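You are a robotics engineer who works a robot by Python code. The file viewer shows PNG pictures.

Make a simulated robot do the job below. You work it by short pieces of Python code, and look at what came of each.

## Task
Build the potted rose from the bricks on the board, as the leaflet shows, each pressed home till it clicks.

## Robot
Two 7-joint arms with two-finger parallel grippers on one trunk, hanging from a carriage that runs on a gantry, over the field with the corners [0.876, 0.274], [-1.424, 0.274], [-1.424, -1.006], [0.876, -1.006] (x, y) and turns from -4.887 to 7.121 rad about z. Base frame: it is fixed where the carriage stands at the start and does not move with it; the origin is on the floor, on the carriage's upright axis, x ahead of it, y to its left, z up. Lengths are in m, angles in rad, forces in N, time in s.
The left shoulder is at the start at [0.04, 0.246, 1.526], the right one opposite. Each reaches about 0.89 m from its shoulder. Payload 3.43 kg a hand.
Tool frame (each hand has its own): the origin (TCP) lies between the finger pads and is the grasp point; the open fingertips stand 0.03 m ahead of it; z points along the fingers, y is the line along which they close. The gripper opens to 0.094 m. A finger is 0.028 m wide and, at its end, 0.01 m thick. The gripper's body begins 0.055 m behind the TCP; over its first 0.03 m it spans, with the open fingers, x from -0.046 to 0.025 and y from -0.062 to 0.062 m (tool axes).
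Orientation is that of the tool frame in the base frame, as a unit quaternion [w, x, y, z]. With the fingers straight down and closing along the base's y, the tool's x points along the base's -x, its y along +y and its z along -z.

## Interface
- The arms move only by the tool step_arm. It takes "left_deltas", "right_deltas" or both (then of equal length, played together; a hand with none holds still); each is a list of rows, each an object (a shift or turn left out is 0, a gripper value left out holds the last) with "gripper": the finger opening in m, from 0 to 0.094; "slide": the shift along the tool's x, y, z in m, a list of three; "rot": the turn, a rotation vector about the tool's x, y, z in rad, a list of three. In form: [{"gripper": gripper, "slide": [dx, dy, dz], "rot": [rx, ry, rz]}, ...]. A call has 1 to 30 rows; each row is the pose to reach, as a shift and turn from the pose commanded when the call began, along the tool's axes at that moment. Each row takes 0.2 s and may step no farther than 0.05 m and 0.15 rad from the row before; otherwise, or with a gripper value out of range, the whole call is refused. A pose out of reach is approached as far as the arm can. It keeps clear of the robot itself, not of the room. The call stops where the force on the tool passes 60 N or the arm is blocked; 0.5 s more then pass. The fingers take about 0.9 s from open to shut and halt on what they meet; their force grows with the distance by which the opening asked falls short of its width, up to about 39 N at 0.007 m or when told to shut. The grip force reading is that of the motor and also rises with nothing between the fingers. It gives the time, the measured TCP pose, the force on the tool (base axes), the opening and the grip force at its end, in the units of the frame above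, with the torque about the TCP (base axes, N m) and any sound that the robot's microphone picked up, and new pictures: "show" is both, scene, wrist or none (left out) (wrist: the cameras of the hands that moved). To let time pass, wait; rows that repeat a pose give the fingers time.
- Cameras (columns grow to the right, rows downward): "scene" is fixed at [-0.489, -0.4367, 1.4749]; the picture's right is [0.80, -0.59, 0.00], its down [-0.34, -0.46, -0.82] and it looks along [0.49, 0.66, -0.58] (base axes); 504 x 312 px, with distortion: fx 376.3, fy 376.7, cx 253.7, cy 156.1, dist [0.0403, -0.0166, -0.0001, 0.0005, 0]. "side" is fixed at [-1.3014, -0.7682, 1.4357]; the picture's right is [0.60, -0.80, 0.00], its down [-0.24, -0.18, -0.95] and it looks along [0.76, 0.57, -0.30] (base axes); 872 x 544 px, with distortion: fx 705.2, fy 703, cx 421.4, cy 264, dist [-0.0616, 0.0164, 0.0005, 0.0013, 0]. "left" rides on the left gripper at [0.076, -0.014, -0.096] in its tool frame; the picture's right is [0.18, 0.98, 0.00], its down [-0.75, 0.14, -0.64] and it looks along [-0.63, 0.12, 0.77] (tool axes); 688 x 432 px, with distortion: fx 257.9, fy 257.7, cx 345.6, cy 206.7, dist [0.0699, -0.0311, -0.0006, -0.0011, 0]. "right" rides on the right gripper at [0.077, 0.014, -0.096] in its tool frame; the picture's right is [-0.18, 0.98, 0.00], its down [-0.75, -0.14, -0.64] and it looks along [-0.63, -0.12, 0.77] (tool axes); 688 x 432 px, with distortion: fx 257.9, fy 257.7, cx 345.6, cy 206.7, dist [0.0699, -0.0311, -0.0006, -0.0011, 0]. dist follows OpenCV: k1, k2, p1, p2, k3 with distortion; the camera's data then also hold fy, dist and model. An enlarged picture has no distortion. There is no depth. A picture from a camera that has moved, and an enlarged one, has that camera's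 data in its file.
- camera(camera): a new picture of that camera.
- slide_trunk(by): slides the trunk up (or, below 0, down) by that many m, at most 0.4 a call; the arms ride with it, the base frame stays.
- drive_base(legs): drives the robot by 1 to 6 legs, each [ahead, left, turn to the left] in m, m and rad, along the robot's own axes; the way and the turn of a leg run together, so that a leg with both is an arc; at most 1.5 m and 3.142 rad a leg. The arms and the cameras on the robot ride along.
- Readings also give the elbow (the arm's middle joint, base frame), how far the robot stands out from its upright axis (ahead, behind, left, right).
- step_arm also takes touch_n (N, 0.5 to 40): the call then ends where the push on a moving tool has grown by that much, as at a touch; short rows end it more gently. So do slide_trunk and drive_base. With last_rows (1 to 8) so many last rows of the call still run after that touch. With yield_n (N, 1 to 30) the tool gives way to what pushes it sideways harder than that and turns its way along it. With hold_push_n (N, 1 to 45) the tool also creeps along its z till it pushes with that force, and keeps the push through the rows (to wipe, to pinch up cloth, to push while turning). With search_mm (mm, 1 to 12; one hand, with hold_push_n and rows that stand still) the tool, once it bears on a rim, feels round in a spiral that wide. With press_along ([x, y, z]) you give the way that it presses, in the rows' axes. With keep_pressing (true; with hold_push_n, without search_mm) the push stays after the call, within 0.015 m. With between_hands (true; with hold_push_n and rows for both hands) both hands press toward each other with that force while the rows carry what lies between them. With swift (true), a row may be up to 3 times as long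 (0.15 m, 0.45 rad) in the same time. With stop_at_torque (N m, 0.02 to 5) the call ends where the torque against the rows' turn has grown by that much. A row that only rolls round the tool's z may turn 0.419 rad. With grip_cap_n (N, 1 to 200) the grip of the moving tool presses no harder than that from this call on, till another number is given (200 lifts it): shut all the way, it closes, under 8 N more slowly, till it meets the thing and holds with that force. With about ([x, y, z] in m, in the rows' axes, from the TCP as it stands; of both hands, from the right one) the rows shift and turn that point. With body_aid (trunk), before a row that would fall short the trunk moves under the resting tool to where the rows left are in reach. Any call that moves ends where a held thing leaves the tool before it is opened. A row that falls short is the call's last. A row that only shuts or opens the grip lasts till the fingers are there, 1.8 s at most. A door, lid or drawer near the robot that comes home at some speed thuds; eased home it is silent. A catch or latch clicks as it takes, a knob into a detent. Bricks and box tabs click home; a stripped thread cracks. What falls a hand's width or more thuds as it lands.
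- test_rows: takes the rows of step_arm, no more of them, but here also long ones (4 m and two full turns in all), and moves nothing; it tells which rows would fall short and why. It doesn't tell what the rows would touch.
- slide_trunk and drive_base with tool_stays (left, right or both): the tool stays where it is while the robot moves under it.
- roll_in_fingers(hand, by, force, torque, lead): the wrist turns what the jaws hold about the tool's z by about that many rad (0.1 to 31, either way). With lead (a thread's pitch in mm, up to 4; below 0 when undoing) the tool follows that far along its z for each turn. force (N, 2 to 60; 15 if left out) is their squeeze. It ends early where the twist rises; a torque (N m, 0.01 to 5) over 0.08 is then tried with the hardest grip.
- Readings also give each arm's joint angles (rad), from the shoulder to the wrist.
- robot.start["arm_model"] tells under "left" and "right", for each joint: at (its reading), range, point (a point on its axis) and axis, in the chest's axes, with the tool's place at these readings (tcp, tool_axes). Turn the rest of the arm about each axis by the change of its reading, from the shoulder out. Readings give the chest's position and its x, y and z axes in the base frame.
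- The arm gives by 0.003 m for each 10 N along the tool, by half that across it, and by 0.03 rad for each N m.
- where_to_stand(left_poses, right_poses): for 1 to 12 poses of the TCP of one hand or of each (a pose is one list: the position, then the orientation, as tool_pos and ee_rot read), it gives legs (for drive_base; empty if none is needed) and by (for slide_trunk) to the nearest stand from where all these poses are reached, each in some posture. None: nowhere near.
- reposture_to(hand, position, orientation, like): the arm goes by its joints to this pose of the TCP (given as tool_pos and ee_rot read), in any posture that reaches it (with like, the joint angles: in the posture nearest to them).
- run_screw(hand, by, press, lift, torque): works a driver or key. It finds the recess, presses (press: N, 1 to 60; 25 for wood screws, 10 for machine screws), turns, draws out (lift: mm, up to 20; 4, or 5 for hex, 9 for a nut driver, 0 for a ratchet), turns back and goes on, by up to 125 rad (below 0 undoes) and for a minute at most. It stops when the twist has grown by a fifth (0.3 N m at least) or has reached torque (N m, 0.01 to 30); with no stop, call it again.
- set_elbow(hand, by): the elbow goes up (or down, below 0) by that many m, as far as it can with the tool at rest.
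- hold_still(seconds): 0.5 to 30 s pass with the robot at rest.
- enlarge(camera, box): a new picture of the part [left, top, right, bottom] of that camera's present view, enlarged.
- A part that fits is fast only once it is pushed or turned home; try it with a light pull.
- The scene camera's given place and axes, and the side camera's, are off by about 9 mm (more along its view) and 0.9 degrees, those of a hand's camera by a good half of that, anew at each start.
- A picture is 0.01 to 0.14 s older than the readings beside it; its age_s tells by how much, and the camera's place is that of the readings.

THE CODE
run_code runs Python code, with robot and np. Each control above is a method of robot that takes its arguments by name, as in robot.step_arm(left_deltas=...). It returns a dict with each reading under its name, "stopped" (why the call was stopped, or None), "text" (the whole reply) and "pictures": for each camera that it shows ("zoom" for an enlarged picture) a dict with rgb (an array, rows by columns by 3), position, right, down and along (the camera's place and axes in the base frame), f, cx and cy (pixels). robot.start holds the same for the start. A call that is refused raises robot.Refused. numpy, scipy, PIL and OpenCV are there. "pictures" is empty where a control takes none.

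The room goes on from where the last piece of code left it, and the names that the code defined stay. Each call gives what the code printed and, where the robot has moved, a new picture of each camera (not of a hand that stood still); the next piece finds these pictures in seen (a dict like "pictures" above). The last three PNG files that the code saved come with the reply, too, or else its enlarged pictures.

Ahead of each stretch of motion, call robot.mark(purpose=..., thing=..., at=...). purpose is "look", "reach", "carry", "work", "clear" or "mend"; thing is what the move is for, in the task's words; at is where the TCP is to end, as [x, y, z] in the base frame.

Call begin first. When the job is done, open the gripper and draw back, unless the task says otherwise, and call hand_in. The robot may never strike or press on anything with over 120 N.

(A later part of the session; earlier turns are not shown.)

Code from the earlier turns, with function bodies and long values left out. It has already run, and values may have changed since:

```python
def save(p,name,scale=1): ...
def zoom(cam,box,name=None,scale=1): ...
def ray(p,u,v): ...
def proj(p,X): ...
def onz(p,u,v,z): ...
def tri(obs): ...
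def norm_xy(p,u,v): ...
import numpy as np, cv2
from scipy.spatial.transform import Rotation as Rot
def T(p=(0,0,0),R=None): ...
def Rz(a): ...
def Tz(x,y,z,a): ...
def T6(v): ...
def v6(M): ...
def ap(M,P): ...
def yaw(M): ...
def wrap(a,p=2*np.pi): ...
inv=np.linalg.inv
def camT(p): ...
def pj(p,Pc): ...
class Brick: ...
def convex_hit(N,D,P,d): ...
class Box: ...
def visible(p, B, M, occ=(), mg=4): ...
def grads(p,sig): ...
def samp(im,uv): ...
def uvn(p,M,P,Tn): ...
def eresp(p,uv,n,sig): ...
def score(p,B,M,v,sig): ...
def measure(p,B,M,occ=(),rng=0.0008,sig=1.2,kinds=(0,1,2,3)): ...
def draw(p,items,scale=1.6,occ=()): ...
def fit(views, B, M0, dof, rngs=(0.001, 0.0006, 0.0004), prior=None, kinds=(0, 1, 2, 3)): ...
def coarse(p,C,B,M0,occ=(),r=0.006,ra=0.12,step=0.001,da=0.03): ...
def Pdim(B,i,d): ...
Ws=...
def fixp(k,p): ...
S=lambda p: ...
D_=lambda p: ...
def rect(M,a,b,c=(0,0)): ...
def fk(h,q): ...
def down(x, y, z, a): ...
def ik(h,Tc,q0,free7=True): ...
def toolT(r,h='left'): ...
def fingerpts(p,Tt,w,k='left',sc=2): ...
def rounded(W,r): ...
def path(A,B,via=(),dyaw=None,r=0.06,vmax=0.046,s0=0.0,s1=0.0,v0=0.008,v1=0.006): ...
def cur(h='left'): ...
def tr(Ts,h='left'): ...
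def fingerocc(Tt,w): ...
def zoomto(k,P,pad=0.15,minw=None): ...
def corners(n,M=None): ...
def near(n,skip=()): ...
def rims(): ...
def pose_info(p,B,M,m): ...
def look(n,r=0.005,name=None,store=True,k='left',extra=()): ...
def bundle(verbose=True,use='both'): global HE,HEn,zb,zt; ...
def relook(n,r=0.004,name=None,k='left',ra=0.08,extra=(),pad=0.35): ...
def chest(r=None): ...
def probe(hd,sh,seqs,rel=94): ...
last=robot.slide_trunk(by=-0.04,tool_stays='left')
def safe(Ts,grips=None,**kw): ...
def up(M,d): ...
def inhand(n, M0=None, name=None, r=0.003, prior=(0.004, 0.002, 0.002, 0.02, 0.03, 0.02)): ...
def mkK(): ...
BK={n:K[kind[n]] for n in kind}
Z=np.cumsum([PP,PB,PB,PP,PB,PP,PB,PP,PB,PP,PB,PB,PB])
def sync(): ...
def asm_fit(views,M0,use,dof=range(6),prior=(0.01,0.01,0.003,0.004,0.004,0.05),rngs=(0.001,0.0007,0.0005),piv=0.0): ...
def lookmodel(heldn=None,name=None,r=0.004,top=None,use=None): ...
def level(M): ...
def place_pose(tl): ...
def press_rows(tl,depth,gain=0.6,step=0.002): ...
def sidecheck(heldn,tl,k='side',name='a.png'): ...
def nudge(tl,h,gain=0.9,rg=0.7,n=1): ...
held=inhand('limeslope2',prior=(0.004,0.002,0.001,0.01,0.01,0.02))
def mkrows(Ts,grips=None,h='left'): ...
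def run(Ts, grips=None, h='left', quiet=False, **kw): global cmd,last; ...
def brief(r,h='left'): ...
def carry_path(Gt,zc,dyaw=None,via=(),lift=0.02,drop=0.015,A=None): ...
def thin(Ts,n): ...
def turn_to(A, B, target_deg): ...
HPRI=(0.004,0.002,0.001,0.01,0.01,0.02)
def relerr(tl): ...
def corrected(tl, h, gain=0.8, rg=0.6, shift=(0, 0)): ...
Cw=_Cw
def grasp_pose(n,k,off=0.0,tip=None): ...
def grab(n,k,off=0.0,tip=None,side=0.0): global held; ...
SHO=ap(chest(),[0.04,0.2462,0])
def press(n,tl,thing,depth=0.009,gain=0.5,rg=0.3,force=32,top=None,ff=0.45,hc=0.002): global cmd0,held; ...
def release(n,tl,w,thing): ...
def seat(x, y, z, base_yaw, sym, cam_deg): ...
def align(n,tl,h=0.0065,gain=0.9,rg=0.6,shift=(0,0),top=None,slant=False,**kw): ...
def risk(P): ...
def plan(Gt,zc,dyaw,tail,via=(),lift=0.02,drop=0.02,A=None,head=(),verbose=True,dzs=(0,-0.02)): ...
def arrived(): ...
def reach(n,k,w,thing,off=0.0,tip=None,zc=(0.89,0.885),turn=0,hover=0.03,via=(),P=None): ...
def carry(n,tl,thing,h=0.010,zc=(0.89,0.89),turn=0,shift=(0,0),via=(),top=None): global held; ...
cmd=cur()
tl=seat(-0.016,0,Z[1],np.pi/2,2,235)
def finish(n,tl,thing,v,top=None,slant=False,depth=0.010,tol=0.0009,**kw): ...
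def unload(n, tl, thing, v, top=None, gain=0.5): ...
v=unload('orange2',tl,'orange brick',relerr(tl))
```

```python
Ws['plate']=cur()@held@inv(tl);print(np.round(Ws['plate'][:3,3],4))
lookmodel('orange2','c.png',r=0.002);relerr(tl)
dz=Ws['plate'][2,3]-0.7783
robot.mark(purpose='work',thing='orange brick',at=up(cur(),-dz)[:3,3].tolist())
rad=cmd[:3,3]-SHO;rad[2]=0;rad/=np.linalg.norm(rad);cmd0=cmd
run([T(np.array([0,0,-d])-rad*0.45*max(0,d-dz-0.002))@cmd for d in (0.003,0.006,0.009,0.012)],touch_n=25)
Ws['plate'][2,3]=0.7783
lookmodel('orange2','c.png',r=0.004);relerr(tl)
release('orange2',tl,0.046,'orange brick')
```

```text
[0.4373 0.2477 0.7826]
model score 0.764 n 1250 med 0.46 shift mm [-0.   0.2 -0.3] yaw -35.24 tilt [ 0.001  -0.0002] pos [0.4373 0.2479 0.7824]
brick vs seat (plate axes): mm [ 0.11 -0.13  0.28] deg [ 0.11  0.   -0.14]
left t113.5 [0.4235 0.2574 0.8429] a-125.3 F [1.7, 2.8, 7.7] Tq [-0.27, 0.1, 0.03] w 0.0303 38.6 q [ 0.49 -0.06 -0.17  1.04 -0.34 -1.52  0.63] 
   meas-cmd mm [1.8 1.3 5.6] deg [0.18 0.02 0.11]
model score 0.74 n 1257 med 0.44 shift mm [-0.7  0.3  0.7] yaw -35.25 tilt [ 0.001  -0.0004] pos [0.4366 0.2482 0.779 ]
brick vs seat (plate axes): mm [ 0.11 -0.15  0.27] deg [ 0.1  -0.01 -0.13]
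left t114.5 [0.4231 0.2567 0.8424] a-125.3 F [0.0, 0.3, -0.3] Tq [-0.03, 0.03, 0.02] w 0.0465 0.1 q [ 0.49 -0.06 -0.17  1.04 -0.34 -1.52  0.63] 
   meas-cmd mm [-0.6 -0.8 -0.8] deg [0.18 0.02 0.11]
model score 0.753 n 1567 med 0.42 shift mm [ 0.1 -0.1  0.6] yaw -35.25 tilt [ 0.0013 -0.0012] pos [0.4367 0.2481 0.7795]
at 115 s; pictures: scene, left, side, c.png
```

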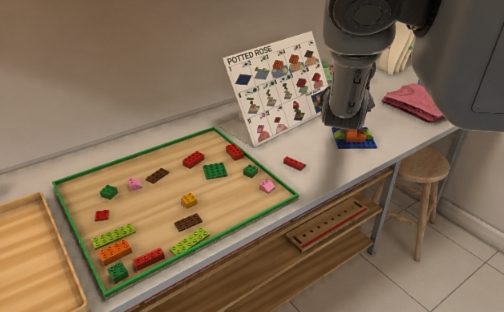

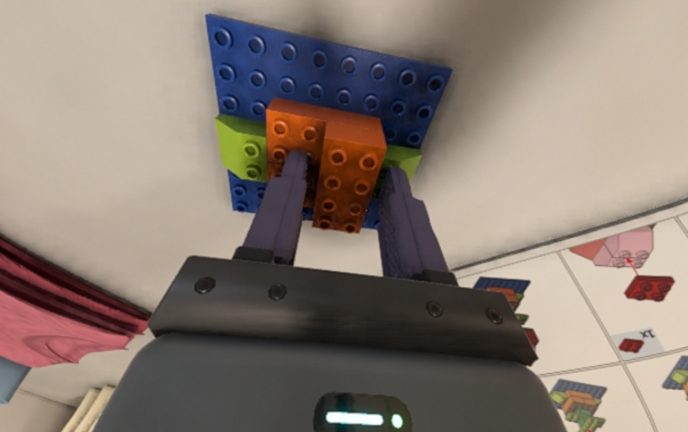

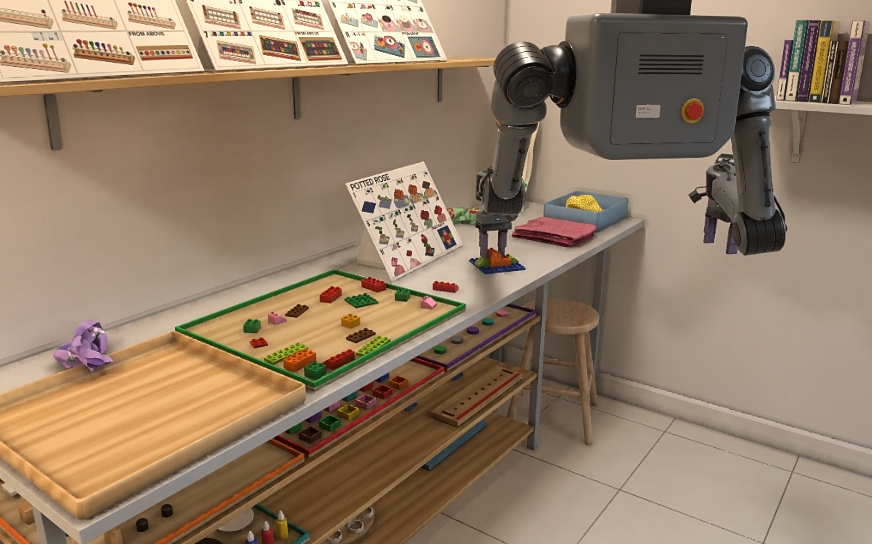

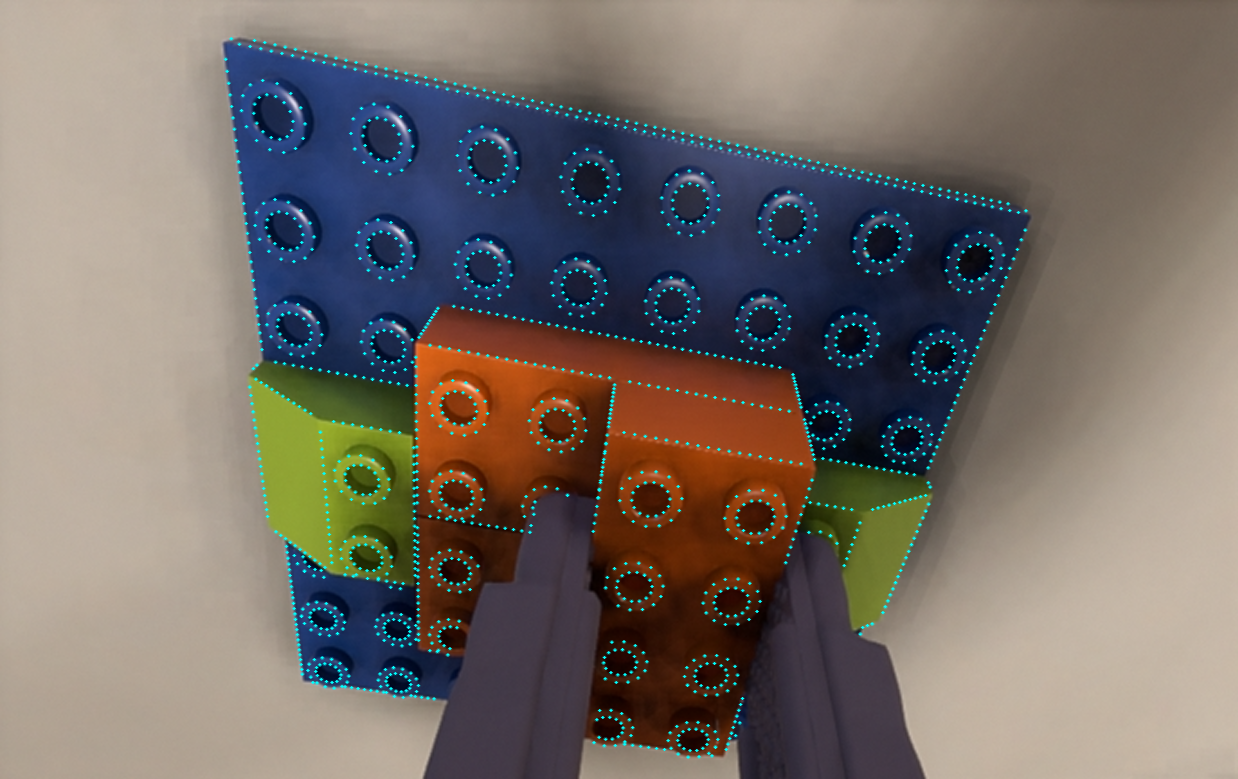

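```python
def options(n,ks,tlb,sym,off=0.0,zc=(0.88,0.865),h=0.027,A=None,aprev=None):
    # planning only: cost of reach and carry for each way of holding
    A=cmd if A is None else A
    def rho(M,a): d=M[:2,3]-SHO[:2];return np.degrees(wrap(a-np.arctan2(d[1],d[0])-np.pi))
    def elb(M): d=M[:2,3]-SHO[:2];return np.degrees(np.arctan2(d[1],d[0]))+180
    def best(A,B,dy,zc):
        a=A[:3,3].copy();b=B[:3,3].copy();a[2]=max(zc[0],a[2]);b[2]=max(zc[1],b[2]);L=np.linalg.norm(a-b);o=[]
        for f0,f1 in ((0,0),(0.3,0),(0.6,0),(0,0.3),(0,0.6)):
            P=path(A,B,[a,b],dyaw=dy,s0=0.02+f0*L,s1=0.02+f1*L);o.append((len(P)+2.5*risk(P),len(P),round(risk(P),1)))
        return min(o)[1:]
    for k in ks:
        G=grasp_pose(n,k,off);hd=inv(G)@Ws[n];ag=elb(G)+rho(G,yaw(G));a0=elb(A)+rho(A,yaw(A))
        r1=best(A,up(G,0.034),np.radians(ag-a0),zc)
        for i in range(sym):
            Gt=Ws['plate']@tlb@Tz(0,0,h,2*np.pi*i/sym)@inv(hd);at=elb(Gt)+rho(Gt,yaw(Gt))
            print(n,'k',k,'reach turn %.0f rho %.0f'%(ag-a0,rho(G,yaw(G))),r1,'| cam %.0f carry turn %.0f rho %.0f'%(at,at-ag,rho(Gt,yaw(Gt))),best(G,Gt,np.radians(at-ag),zc[::-1]))
options('orange1',(1,3),Tz(0.016,0,Z[1],np.pi/2),2)
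```

```text
orange1 k 1 reach turn 217 rho 128 (33, np.float64(1.7)) | cam 145 carry turn -307 rho -68 (43, np.float64(2.2))
orange1 k 1 reach turn 217 rho 128 (33, np.float64(1.7)) | cam 325 carry turn -127 rho 112 (23, 0)
orange1 k 3 reach turn 37 rho -52 (22, np.float64(2.2)) | cam 325 carry turn 53 rho 112 (23, np.float64(1.0))
orange1 k 3 reach turn 37 rho -52 (22, np.float64(2.2)) | cam 145 carry turn -127 rho -68 (23, 0)
at 115 s; pictures: none, as the robot has not moved
```

```python
for n in('orange1','brown1','brown2','green1','green2','green3','limeplate1','limeplate2','green44','red1','red2','redslope1','redslope2','pink1','pink2','redplate'):
    z=0.816 if BK[n].h<0.01 else 0.824
    d=Ws[n][:2,3]-SHO[:2];print(n,'r %.3f'%np.linalg.norm(d),'max shoulder z %.3f'%(z+0.19+np.sqrt(0.692**2-d@d)),'elbow dir %.0f'%(np.degrees(np.arctan2(d[1],d[0]))+180),'yaw %.0f'%np.degrees(yaw(Ws[n])))
for zs in (1.39,1.41,1.44):
    print(zs,*probe(48,(SHO[0],SHO[1],zs),[[('plate',0.87),('plate',0.84),('plate',0.9),('orange1',0.88),('orange1',0.824),('orange1',0.88),('brown1',0.88),('brown1',0.815),('brown1',0.88),('limeplate2',0.88),('limeplate2',0.815)],[('plate',0.9),('brown2',0.88),('brown2',0.815),('brown2',0.88),('green2',0.88),('green2',0.824)],[('plate',0.9),('green3',0.88),('green3',0.824),('green3',0.88),('pink2',0.88),('pink2',0.824),('pink2',0.88),('redslope2',0.88),('redslope2',0.816)]]),sep='\n  ')
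```

```text
orange1 r 0.471 max shoulder z 1.521 elbow dir 324 yaw 2
brown1 r 0.337 max shoulder z 1.610 elbow dir 306 yaw -3
brown2 r 0.527 max shoulder z 1.454 elbow dir 290 yaw 19
green1 r 0.451 max shoulder z 1.539 elbow dir 331 yaw 4
green2 r 0.591 max shoulder z 1.374 elbow dir 303 yaw -58
green3 r 0.350 max shoulder z 1.611 elbow dir 262 yaw -70
limeplate1 r 0.496 max shoulder z 1.488 elbow dir 317 yaw -2
limeplate2 r 0.310 max shoulder z 1.625 elbow dir 317 yaw 10
green44 r 0.418 max shoulder z 1.557 elbow dir 275 yaw -21
red1 r 0.500 max shoulder z 1.493 elbow dir 277 yaw 17
red2 r 0.462 max shoulder z 1.529 elbow dir 262 yaw -96
redslope1 r 0.393 max shoulder z 1.583 elbow dir 326 yaw -3
redslope2 r 0.365 max shoulder z 1.602 elbow dir 239 yaw -74
pink1 r 0.550 max shoulder z 1.433 elbow dir 297 yaw -100
pink2 r 0.267 max shoulder z 1.652 elbow dir 260 yaw -165
redplate r 0.559 max shoulder z 1.414 elbow dir 311 yaw -114
1.39
  ok
  ok
  ok
1.41
  ok
   row 7 (row 7: the arm is stretched; short by 0.01 m and 0.0 rad; the last pose is in reach with the tr
  ok
1.44
  ok
   row 7 (row 7: the arm is stretched; short by 0.041 m and 0.0 rad; the last pose is in reach with the t
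  ok
at 115 s; pictures: scene, side
```

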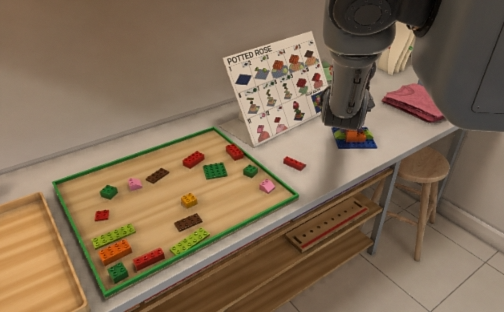

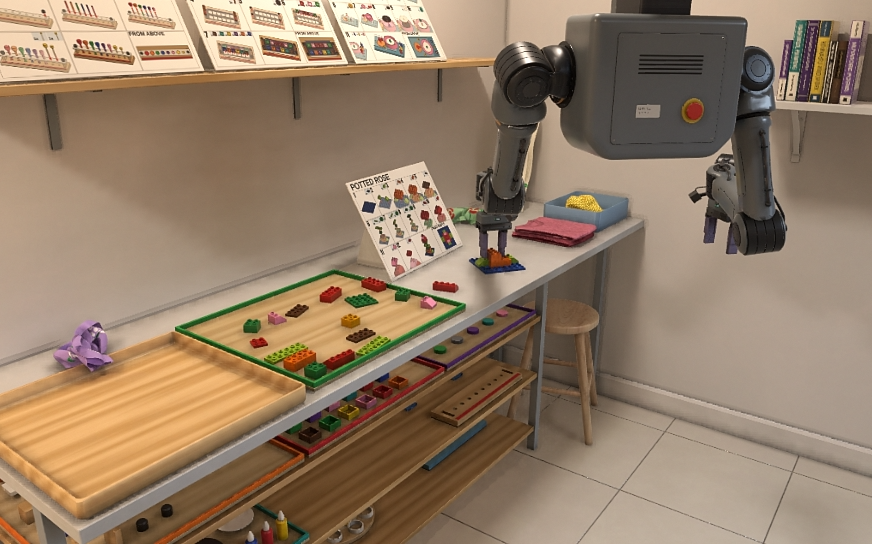

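```python
plan.__defaults__=plan.__defaults__[:-1]+((0,),)
def trunk(by,**kw):
    global last,cmd,SHO
    z0=chest()[2,3];last=robot.slide_trunk(by=by,**kw);SHO=ap(chest(),[0.04,0.2462,0])
    if 'tool_stays' not in kw: cmd=up(cmd,by)
    brief(last);print('shoulder',np.round(SHO,3),'meas-cmd',np.round((cur()-cmd)[:3,3]*1e3,1))
robot.mark(purpose='clear',thing='orange brick',at=up(cmd,0.028)[:3,3].tolist())
trunk(0.028)
reach('orange1',3,0.073,'orange brick',zc=(0.875,0.872),turn=37)
```

```text
left t115.5 [0.4235 0.2579 0.8699] a-125.3 F [0.0, -0.3, -0.1] Tq [0.0, 0.0, 0.04] w 0.0465 0.0 q [ 0.5  -0.06 -0.17  1.03 -0.38 -1.52  0.67] 
shoulder [-0.018 -0.064  1.387] meas-cmd [-0.2  0.4 -1.3]
plan rows 22 turn 37 (0, 0, 0, 0, 0)
left t121.1 [-0.3988  0.2142  0.8577] a-88.1 F [-1.4, 0.0, 0.1] Tq [0.06, 0.01, -0.02] w 0.0733 0.1 q [-0.02  0.23  1.68  1.37 -0.   -1.61 -0.91] 
   meas-cmd mm [-1.9 -2.5 -1.4] deg [ 0.24 -0.08  0.12]
orange1 left score 0.75 n 350 med 0.36 shift mm [ 0.2 -0.5] deg 0.04
at 121 s; pictures: scene, right, left, side, a.png
```

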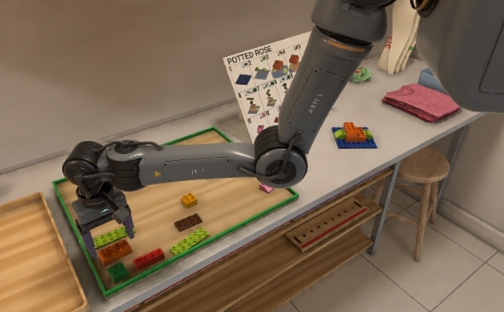

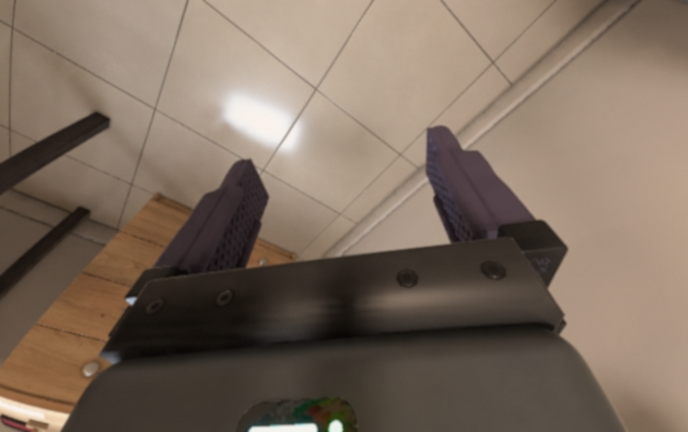

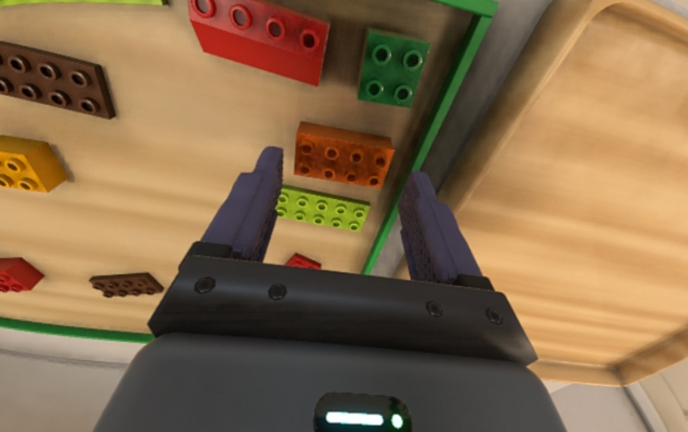

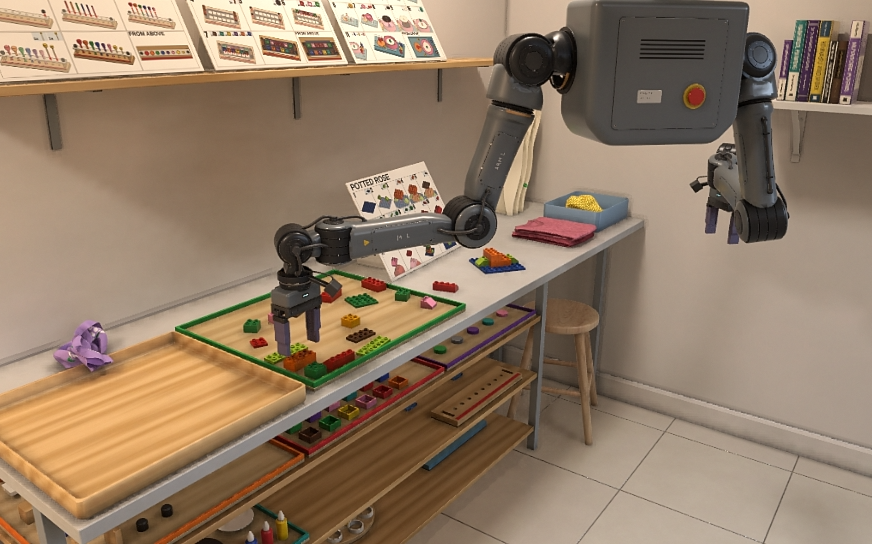

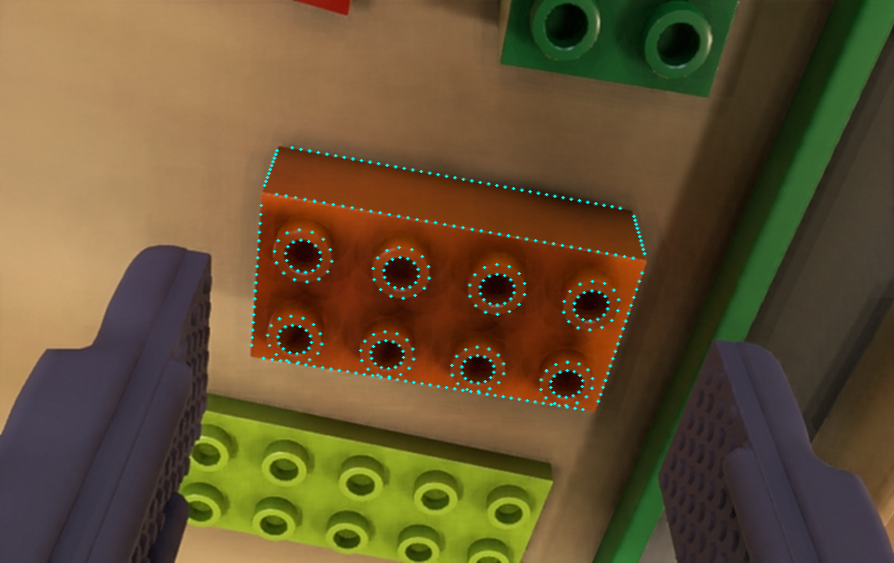

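```python
def anchor(gp=0.7,gr=0.4):
    global cmd
    cmd=cmd@T6(v6(inv(cmd)@cur())*np.r_[[gp]*3,[gr]*3])
anchor(gr=0.7)
grab('orange1',3,side=-0.0005)
tl=seat(0.016,0,Z[1],np.pi/2,2,145)
v=carry('orange1',tl,'orange brick',h=0.028,zc=(0.875,0.89),shift=(0.003,0),turn=-127)
```

```text
left t123.0 [-0.3959  0.2164  0.8232] a-88.1 F [-0.6, 0.5, 0.5] Tq [-0.02, 0.01, 0.03] w 0.0733 0.1 q [-0.02  0.24  1.67  1.27 -0.   -1.51 -0.9 ] 
   meas-cmd mm [ 0.3  0.1 -1.9] deg [ 0.24 -0.08  0.08]
orange1 left score 0.757 n 333 med 0.35 shift mm [0.2 0.2] deg 0.05
before closing: brick in tool mm [ 0.1  0.7 37.1]
grip 0.0622 38.9 [-0.5, 0.0, 0.4]
held orange1 score 0.805 n 305 med 0.31 tool xyz mm [ 0.55 -0.22 36.99] yaw 89.95 tilt deg [ 0.13 -0.09]
plan rows 23 turn -127 (0, 0, 0, 0, 0)
left t129.8 [0.4532 0.2358 0.8693] a144.8 F [0.0, -0.7, -0.5] Tq [-0.01, 0.0, -0.03] w 0.0622 39.2 q [ 0.52 -0.12 -0.23  0.97 -0.18 -1.5  -1.02] 
   meas-cmd mm [ 0.5 -1.2 -0.8] deg [0.28 0.04 0.03]
held orange1 score 0.883 n 304 med 0.4 tool xyz mm [ 0.58 -0.23 36.92] yaw 89.93 tilt deg [ 0.06 -0.34]
model score 0.754 n 1374 med 0.28 shift mm [-0.3  0.3 -0.2] yaw -35.33 tilt [ 0.005  -0.0048] pos [0.4364 0.2484 0.7793]
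brick vs seat (plate axes): mm [ 4.   -0.58 27.62] deg [0.21 0.06 0.09]
at 130 s; pictures: scene, left, side, c.png
```

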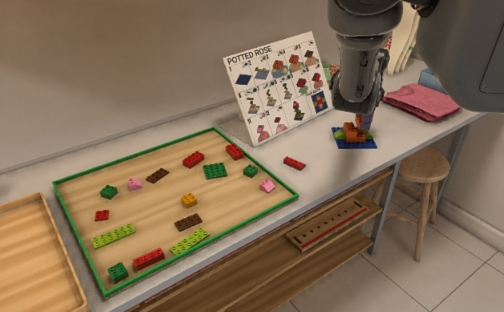

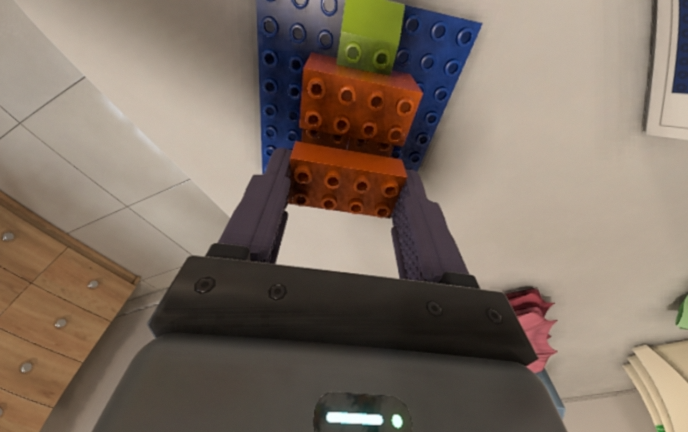

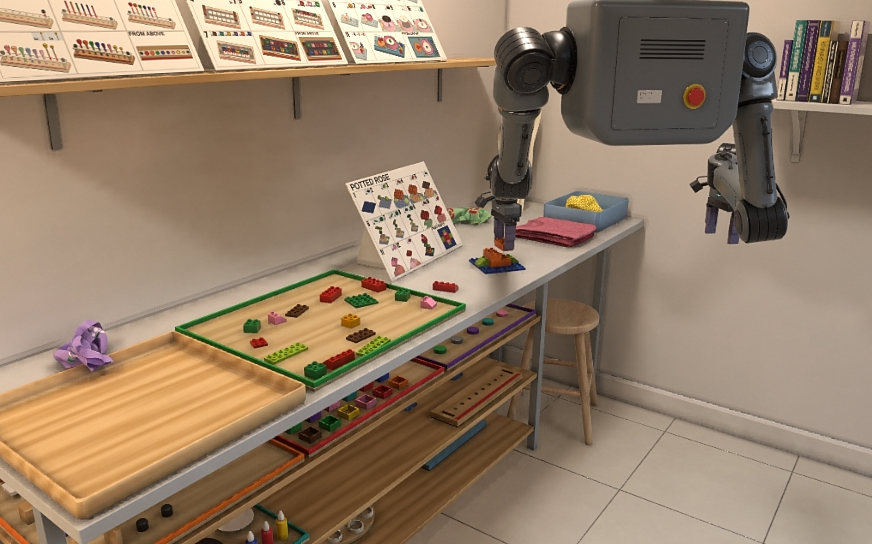

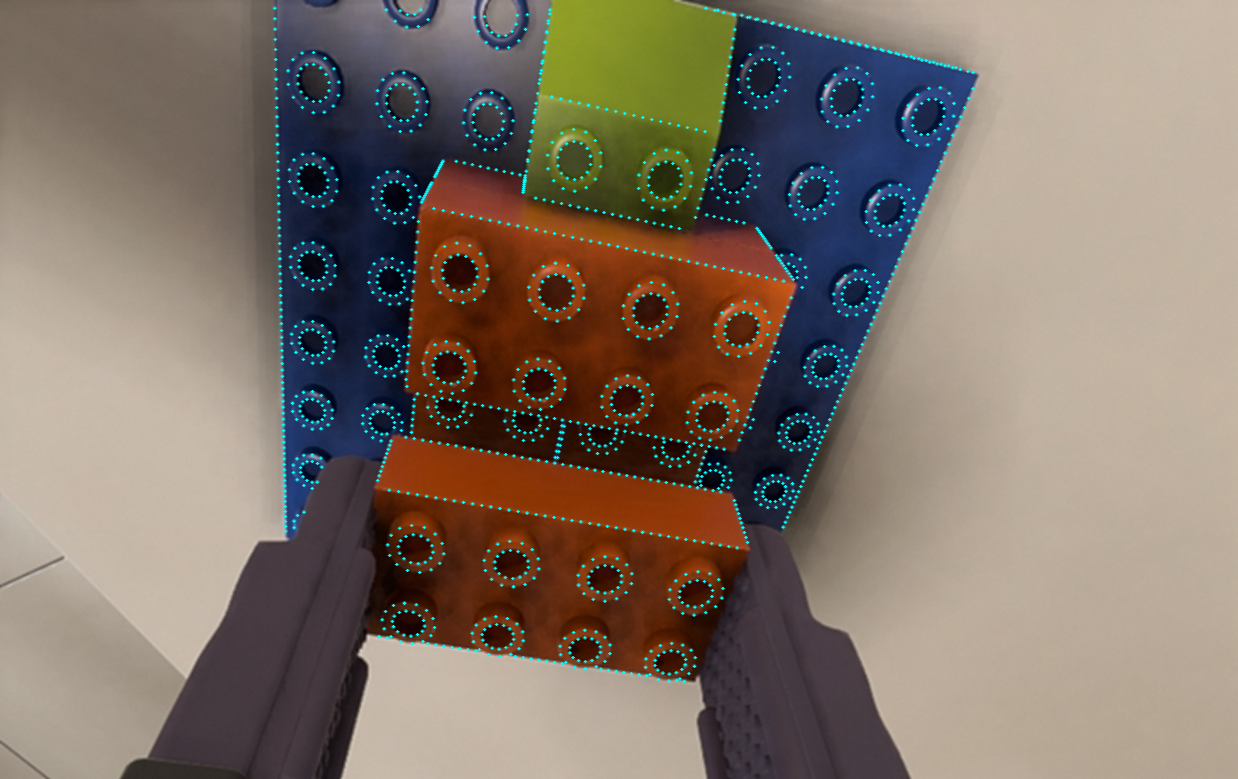

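```python
def finish(n,tl,thing,v,top=None,slant=False,depth=0.009,tol=0.0007,**kw):
    for i in range(3):
        if v[2]<0.008 and np.linalg.norm(v[:2])<tol+0.0002*max(0,i-1) and abs(v[5])<0.008: break
        v=align(n,tl,top=top,gain=0.9 if i==0 else 0.7,slant=slant and i==0,**({'touch_n':6} if slant and i==0 else {}))
        if last['stopped']: raise RuntimeError('touched on the way down')
    else:
        if np.linalg.norm(v[:2])>0.001: raise RuntimeError('not aligned')
    ck,v=press(n,tl,thing,gain=0.4 if np.linalg.norm(v[:2])>0.0004 else 0,rg=0,depth=depth,force=36,top=top,**kw)
    if not ck or abs(v[2])>0.0012: raise RuntimeError('no click')
finish('orange1',tl,'orange brick',v,slant=True)
```

```text
left t131.0 [0.4498 0.2384 0.8472] a145.0 F [0.4, -0.5, -0.1] Tq [0.02, 0.02, 0.02] w 0.0622 38.9 q [ 0.54 -0.11 -0.23  0.88 -0.18 -1.43 -1.02] 
   meas-cmd mm [-0.2 -1.3 -1.8] deg [ 0.15 -0.04  0.26]
model score 0.69 n 1241 med 0.27 shift mm [-1.  -1.  -0.6] yaw -35.18 tilt [ 0.0037 -0.0009] pos [0.4354 0.2475 0.7787]
brick vs seat (plate axes): mm [0.36 0.7  6.  ] deg [0.16 0.06 0.09]
left t131.8 [0.4503 0.24   0.8473] a144.8 F [-0.1, 0.3, -0.1] Tq [0.01, 0.01, 0.0] w 0.0622 39.0 q [ 0.55 -0.12 -0.22  0.87 -0.18 -1.44 -1.02] 
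   meas-cmd mm [ 0.8  0.5 -2.2] deg [-0.05  0.15  0.19]
model score 0.783 n 1229 med 0.26 shift mm [ 0.6  0.7 -0.2] yaw -35.22 tilt [ 0.0036 -0.0025] pos [0.436  0.2481 0.7786]
brick vs seat (plate axes): mm [-0.29  1.24  6.27] deg [-0.28  0.03 -0.02]
left t132.4 [0.4493 0.2381 0.8478] a144.8 F [-0.2, 0.1, 0.1] Tq [-0.01, -0.01, 0.01] w 0.0622 38.7 q [ 0.55 -0.12 -0.23  0.88 -0.18 -1.44 -1.02] 
   meas-cmd mm [ 0.2 -0.5 -1.9] deg [-0.25  0.4   0.18]
model score 0.781 n 1240 med 0.28 shift mm [-0.3 -0.7 -0.1] yaw -35.2 tilt [ 0.0055 -0.0017] pos [0.4357 0.2474 0.7785]
brick vs seat (plate axes): mm [-0.24 -0.3   6.91] deg [-0.32  0.04 -0.04]
left t134.3 [0.4499 0.2378 0.8421] a144.8 F [-1.4, -0.1, 22.1] Tq [-0.04, 0.05, 0.04] w 0.0622 39.3 q [ 0.54 -0.11 -0.24  0.88 -0.18 -1.42 -1.02] 
   meas-cmd mm [4.9 1.9 8.3] deg [ 0.34 -0.03  0.15]
held orange1 score 0.865 n 307 med 0.29 tool xyz mm [ 0.52 -0.24 36.97] yaw 89.97 tilt deg [ 0.11 -0.21]
model score 0.716 n 1261 med 0.31 shift mm [ 0.5 -0.1 -1.5] yaw -35.09 tilt [ 0.0052 -0.0024] pos [0.4361 0.2474 0.7769]
brick vs seat (plate axes): mm [0.1  0.03 2.69] deg [ 0.31 -0.12 -0.11]
Traceback (most recent call last):
  File "code67", line 11, in <module>
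    finish('orange1',tl,'orange brick',v,slant=True)
    ~~~~~~^^^^^^^^^^^^^^^^^^^^^^^^^^^^^^^^^^^^^^^^^^
  File "code67", line 10, in finish
    if not ck or abs(v[2])>0.0012: raise RuntimeError('no click')
                                   ^^^^^^^^^^^^^^^^^^^^^^^^^^^^^^
RuntimeError: no click
at 134 s; pictures: scene, left, side, c.png
```

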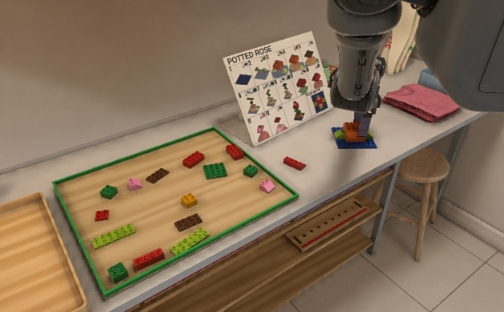

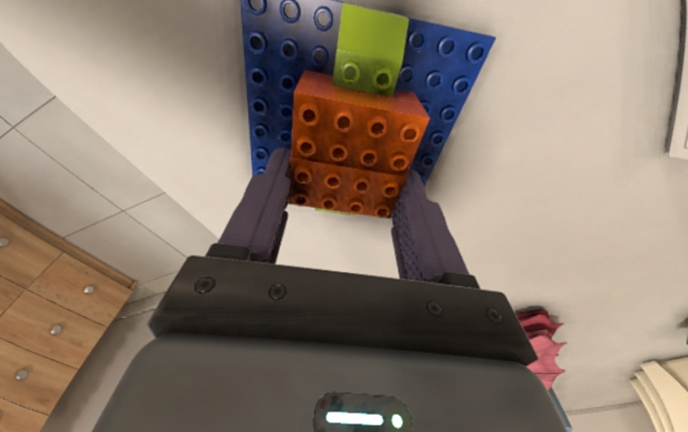

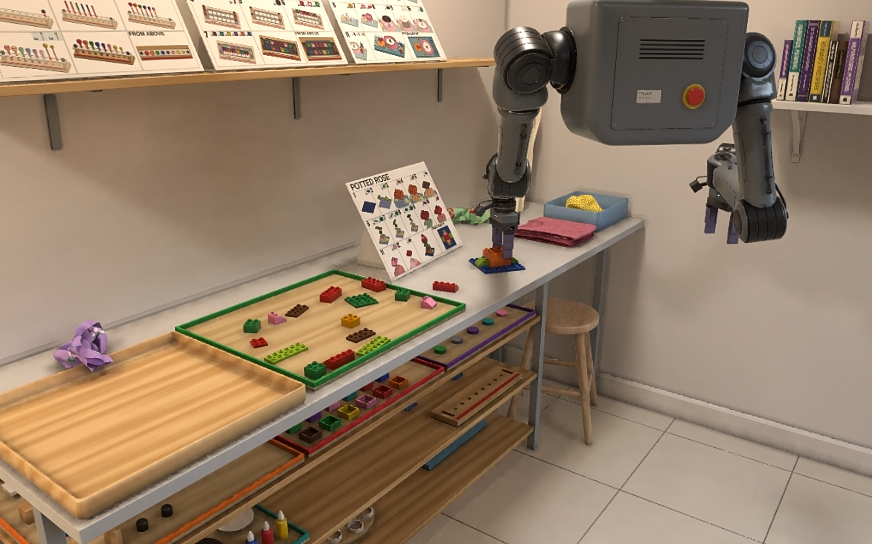

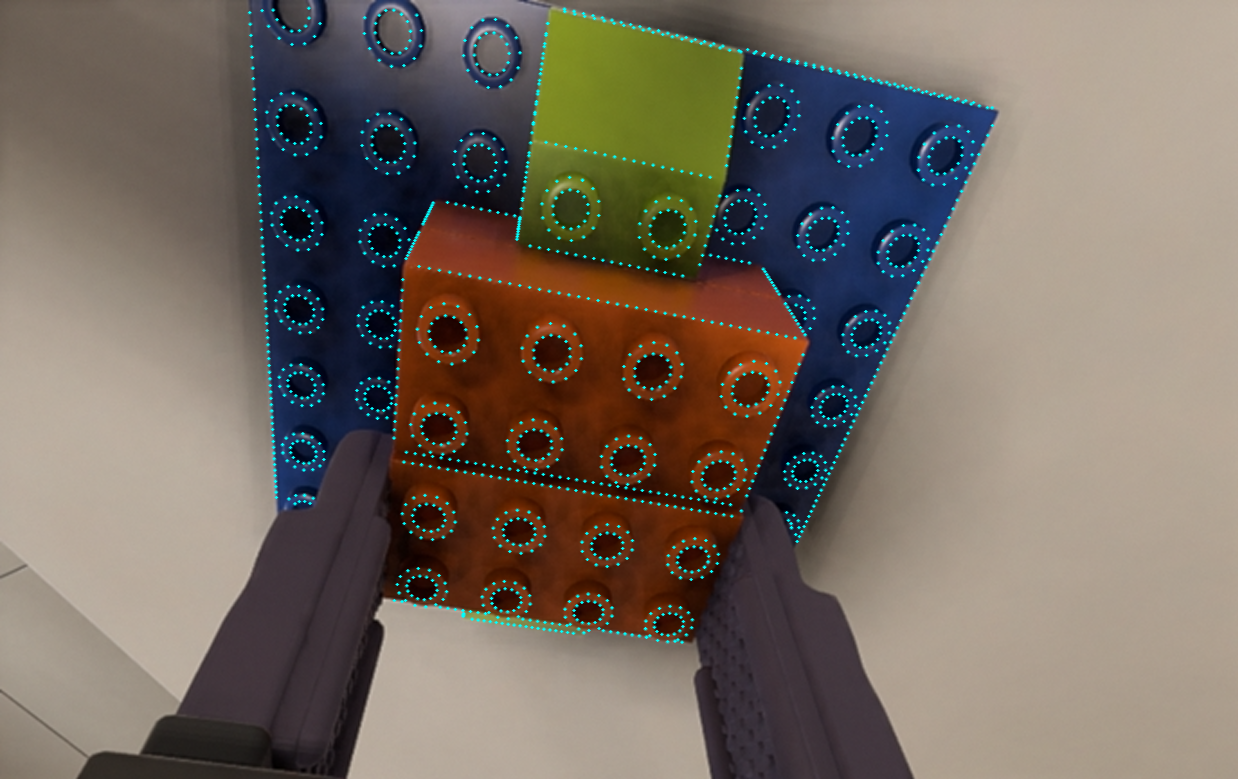

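```python
def more(n,tl,d=0.005,top=None,lat=(0,0),ff=0.45):
    global held
    rad=cmd[:3,3]-SHO;rad[2]=0;rad/=np.linalg.norm(rad);l=Ws['plate'][:3,:3]@np.r_[lat,0]
    run([T((np.array([0,0,-d])-rad*ff*d+l)*f)@cmd for f in (0.5,1)]);ck='click' in last['text']
    held=inhand(n,prior=HPRI);lookmodel(n,'c.png',r=0.005,top=top);return ck,relerr(tl)
ck,v=more('orange1',tl)
```

```text
left t134.9 [0.4514 0.2382 0.841 ] a144.8 F [-0.7, -1.2, 28.5] Tq [-0.14, 0.2, 0.05] w 0.0622 38.9 q [ 0.54 -0.11 -0.24  0.87 -0.18 -1.41 -1.02] 
   > heard: click
   meas-cmd mm [ 8.3  3.6 12.2] deg [ 0.3  -0.14  0.15]
held orange1 score 0.813 n 301 med 0.42 tool xyz mm [ 0.37 -0.16 37.09] yaw 90.06 tilt deg [ 0.   -0.27]
model score 0.683 n 1246 med 0.32 shift mm [1.6 0.4 1.5] yaw -35.14 tilt [ 0.0038 -0.0024] pos [0.4377 0.2478 0.7784]
brick vs seat (plate axes): mm [ 0.3   0.14 -0.05] deg [ 0.41 -0.11  0.04]
at 135 s; pictures: scene, side, c.png
```

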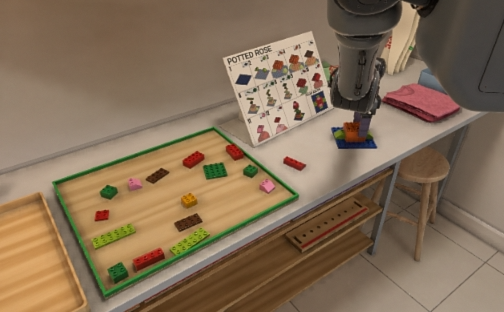

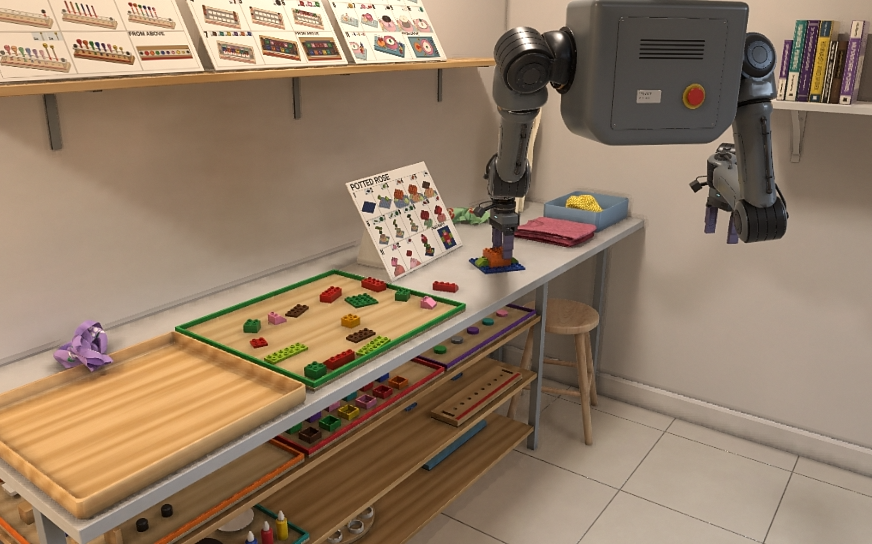

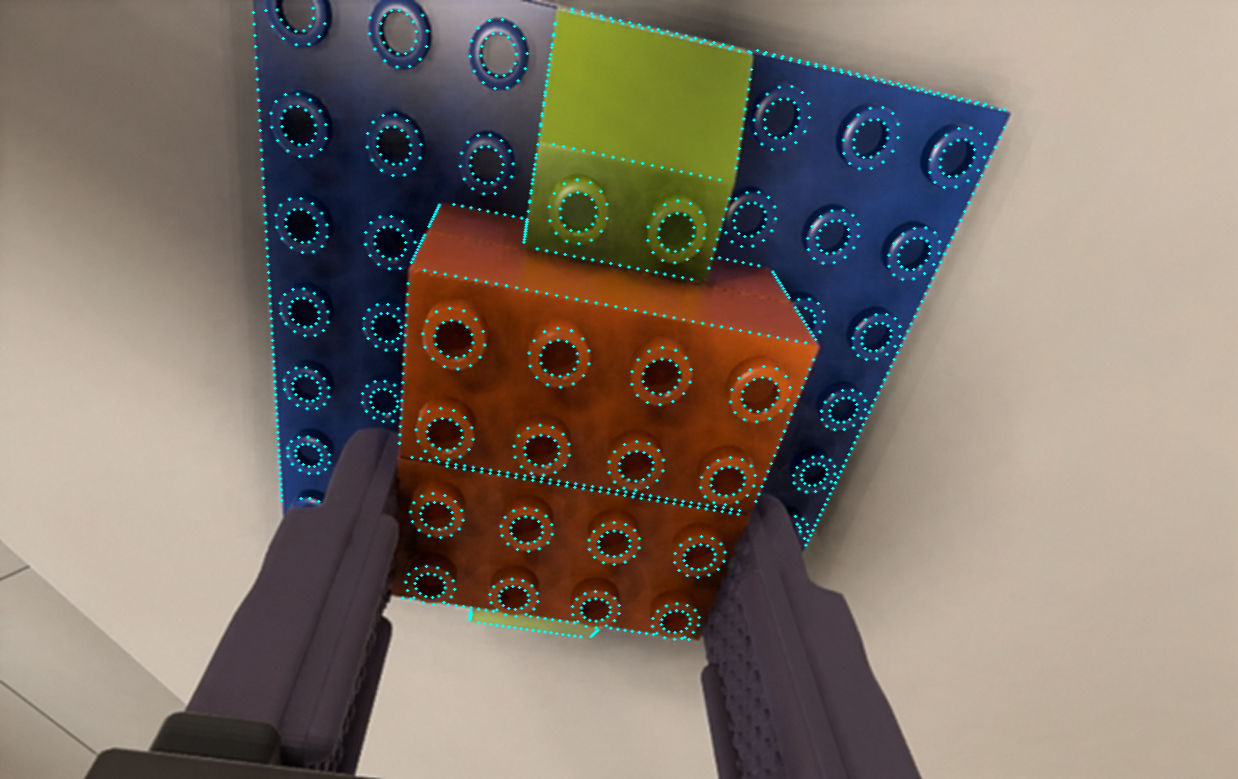

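```python
def corrected(tl,h,gain=0.8,rg=0.6,shift=(0,0)):
    W=Ws['plate'];Bm=cur()@held;Bt=W@T((shift[0],shift[1],h))@tl
    dp=W[:3,:3].T@(Bt[:3,3]-Bm[:3,3]);dp[:2]*=gain
    dr=Rot.from_matrix(Bt[:3,:3]@Bm[:3,:3].T).as_rotvec()
    dr[:2]*=rg if np.linalg.norm(dr[:2])>0.011 else 0;dr[2]*=0.9 if abs(dr[2])>0.004 else 0
    Bc=cmd@held;return T(Bc[:3,3]+W[:3,:3]@dp,Rot.from_rotvec(dr).as_matrix()@Bc[:3,:3])@inv(held)
release('orange1',tl,0.078,'orange brick')
anchor()
reach('brown1',3,0.076,'brown plate',zc=(0.88,0.865),turn=122)
zoom('side',[405,172,445,212],'b.png',1.2)
```

```text
left t136.0 [0.4497 0.2381 0.8405] a144.8 F [-0.3, 0.2, 0.5] Tq [-0.02, -0.01, 0.02] w 0.0782 0.1 q [ 0.55 -0.11 -0.24  0.86 -0.18 -1.41 -1.02] 
   meas-cmd mm [-0.6 -0.3 -0.8] deg [ 0.19 -0.1   0.15]
model score 0.753 n 1595 med 0.29 shift mm [-2.   0.2  0.4] yaw -35.1 tilt [ 0.0021 -0.0023] pos [0.4357 0.248  0.7788]
plan rows 21 turn 122 (0, 0, 0, 0, 0)
left t140.7 [-0.2171  0.2093  0.8471] a-93.0 F [0.2, 0.5, 0.8] Tq [0.01, 0.03, 0.01] w 0.0761 0.1 q [-0.07 -0.14  1.25  1.78  0.37 -1.63 -0.94] 
   meas-cmd mm [-0.8 -0.3  0. ] deg [-0.16  0.   -0.14]
brown1 left score 0.748 n 329 med 0.36 shift mm [-0.2 -0.1] deg -0.1
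at 141 s; pictures: scene, left, side, a.png, b.png
```

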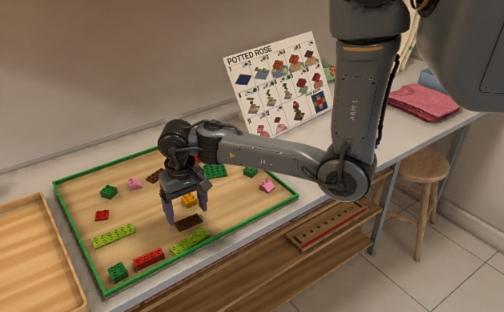

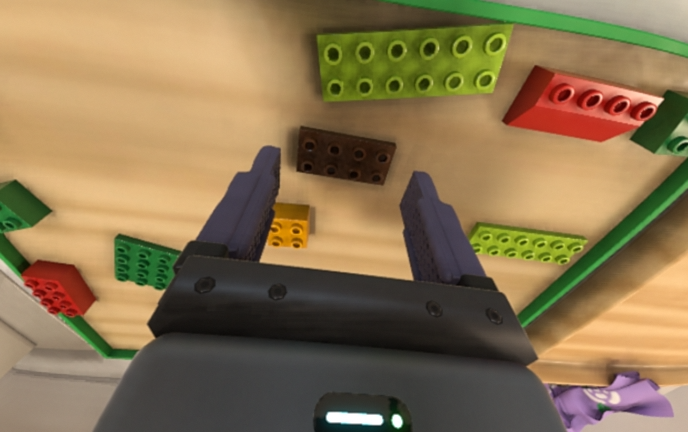

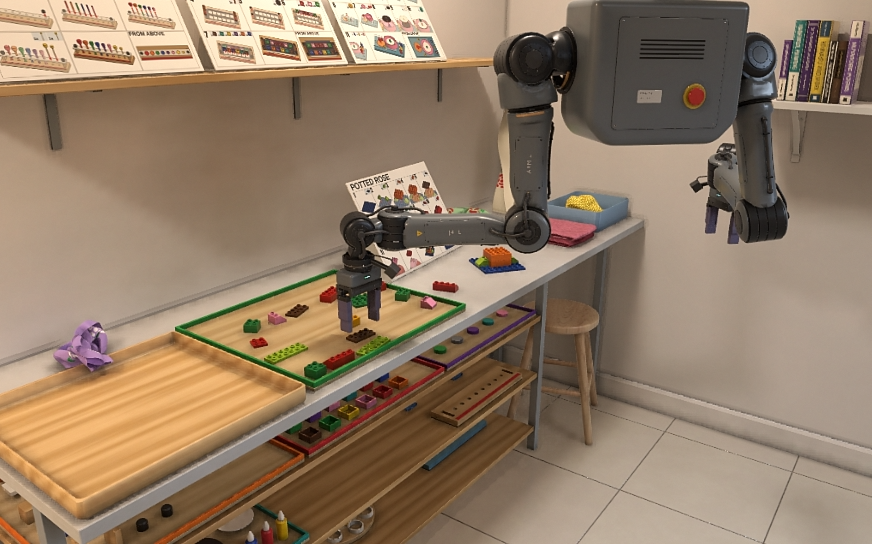

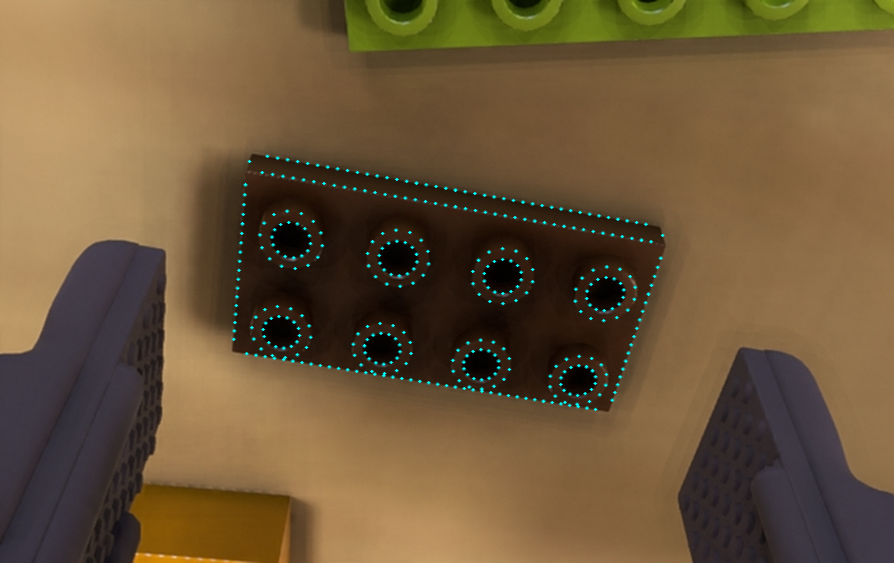

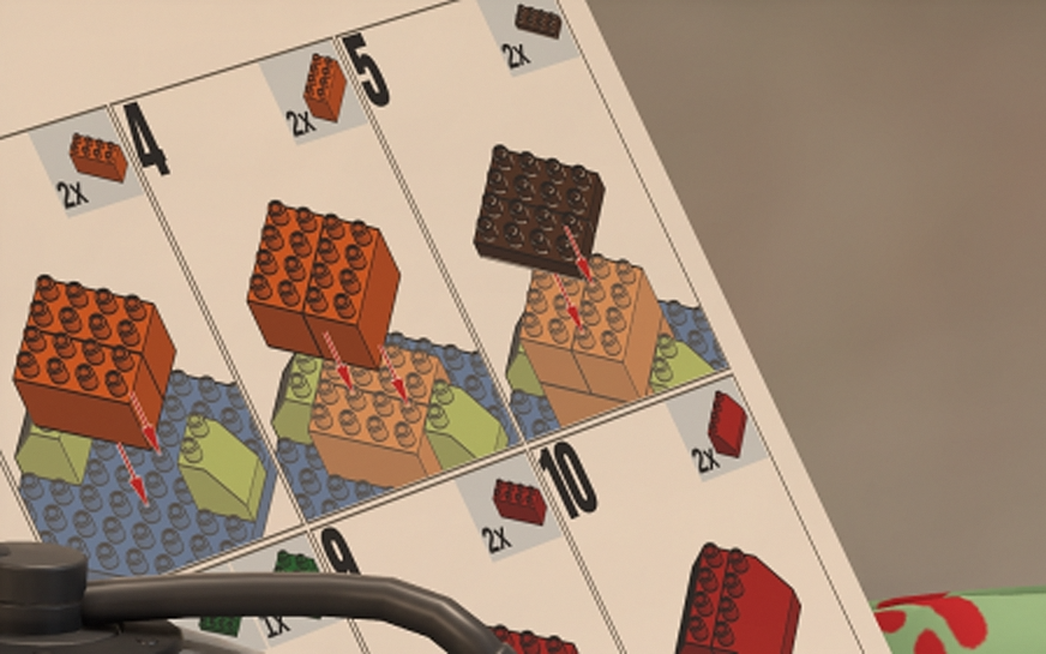

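```python
Mlp,_=relook('limeplate2');zlp=zoomto('left',corners('limeplate2'),pad=0.5);zlpC=Cw('left',None);save(zlp,'b.png',1.8)
G=grasp_pose('brown1',3,tip=0.004)
P=path(cmd,G,[up(G,0.018)[:3,3]],v1=0.003)+[up(G,-0.0015*i) for i in range(1,5)]
safe(P,touch_n=3)
M,sc=relook('brown1',0.003,pad=1.0);held=inv(cur())@M;print(np.round(held[:3,3]*1e3,1))
held=inhand('brown1',prior=(0.004,0.004,0.002,0.005,0.005,0.02))
```

```text
limeplate2 left score 0.869 n 489 med 0.45 shift mm [-0.6 -0.3] deg -0.15
left t142.9 [-0.2153  0.2119  0.818 ] a-93.0 F [-0.1, -1.1, 0.5] Tq [0.0, -0.01, -0.02] w 0.0761 0.0 q [-0.03 -0.14  1.28  1.69  0.35 -1.54 -0.96] STOP
   > stopped in row 6 (left hand): the force on the tool changed by as much as was asked; the commanded pose now lies on the row's line, as far along as the tool got
   meas-cmd mm [0. 0. 0.] deg [0. 0. 0.]
brown1 left score 0.746 n 322 med 0.31 shift mm [1.2 1.6] deg 0.09
[ 0.7 -0.  31.9]
held brown1 score 0.776 n 335 med 0.35 tool xyz mm [ 0.97 -0.03 31.46] yaw 90.13 tilt deg [0.   0.18]
at 143 s; pictures: scene, left, side, b.png
```

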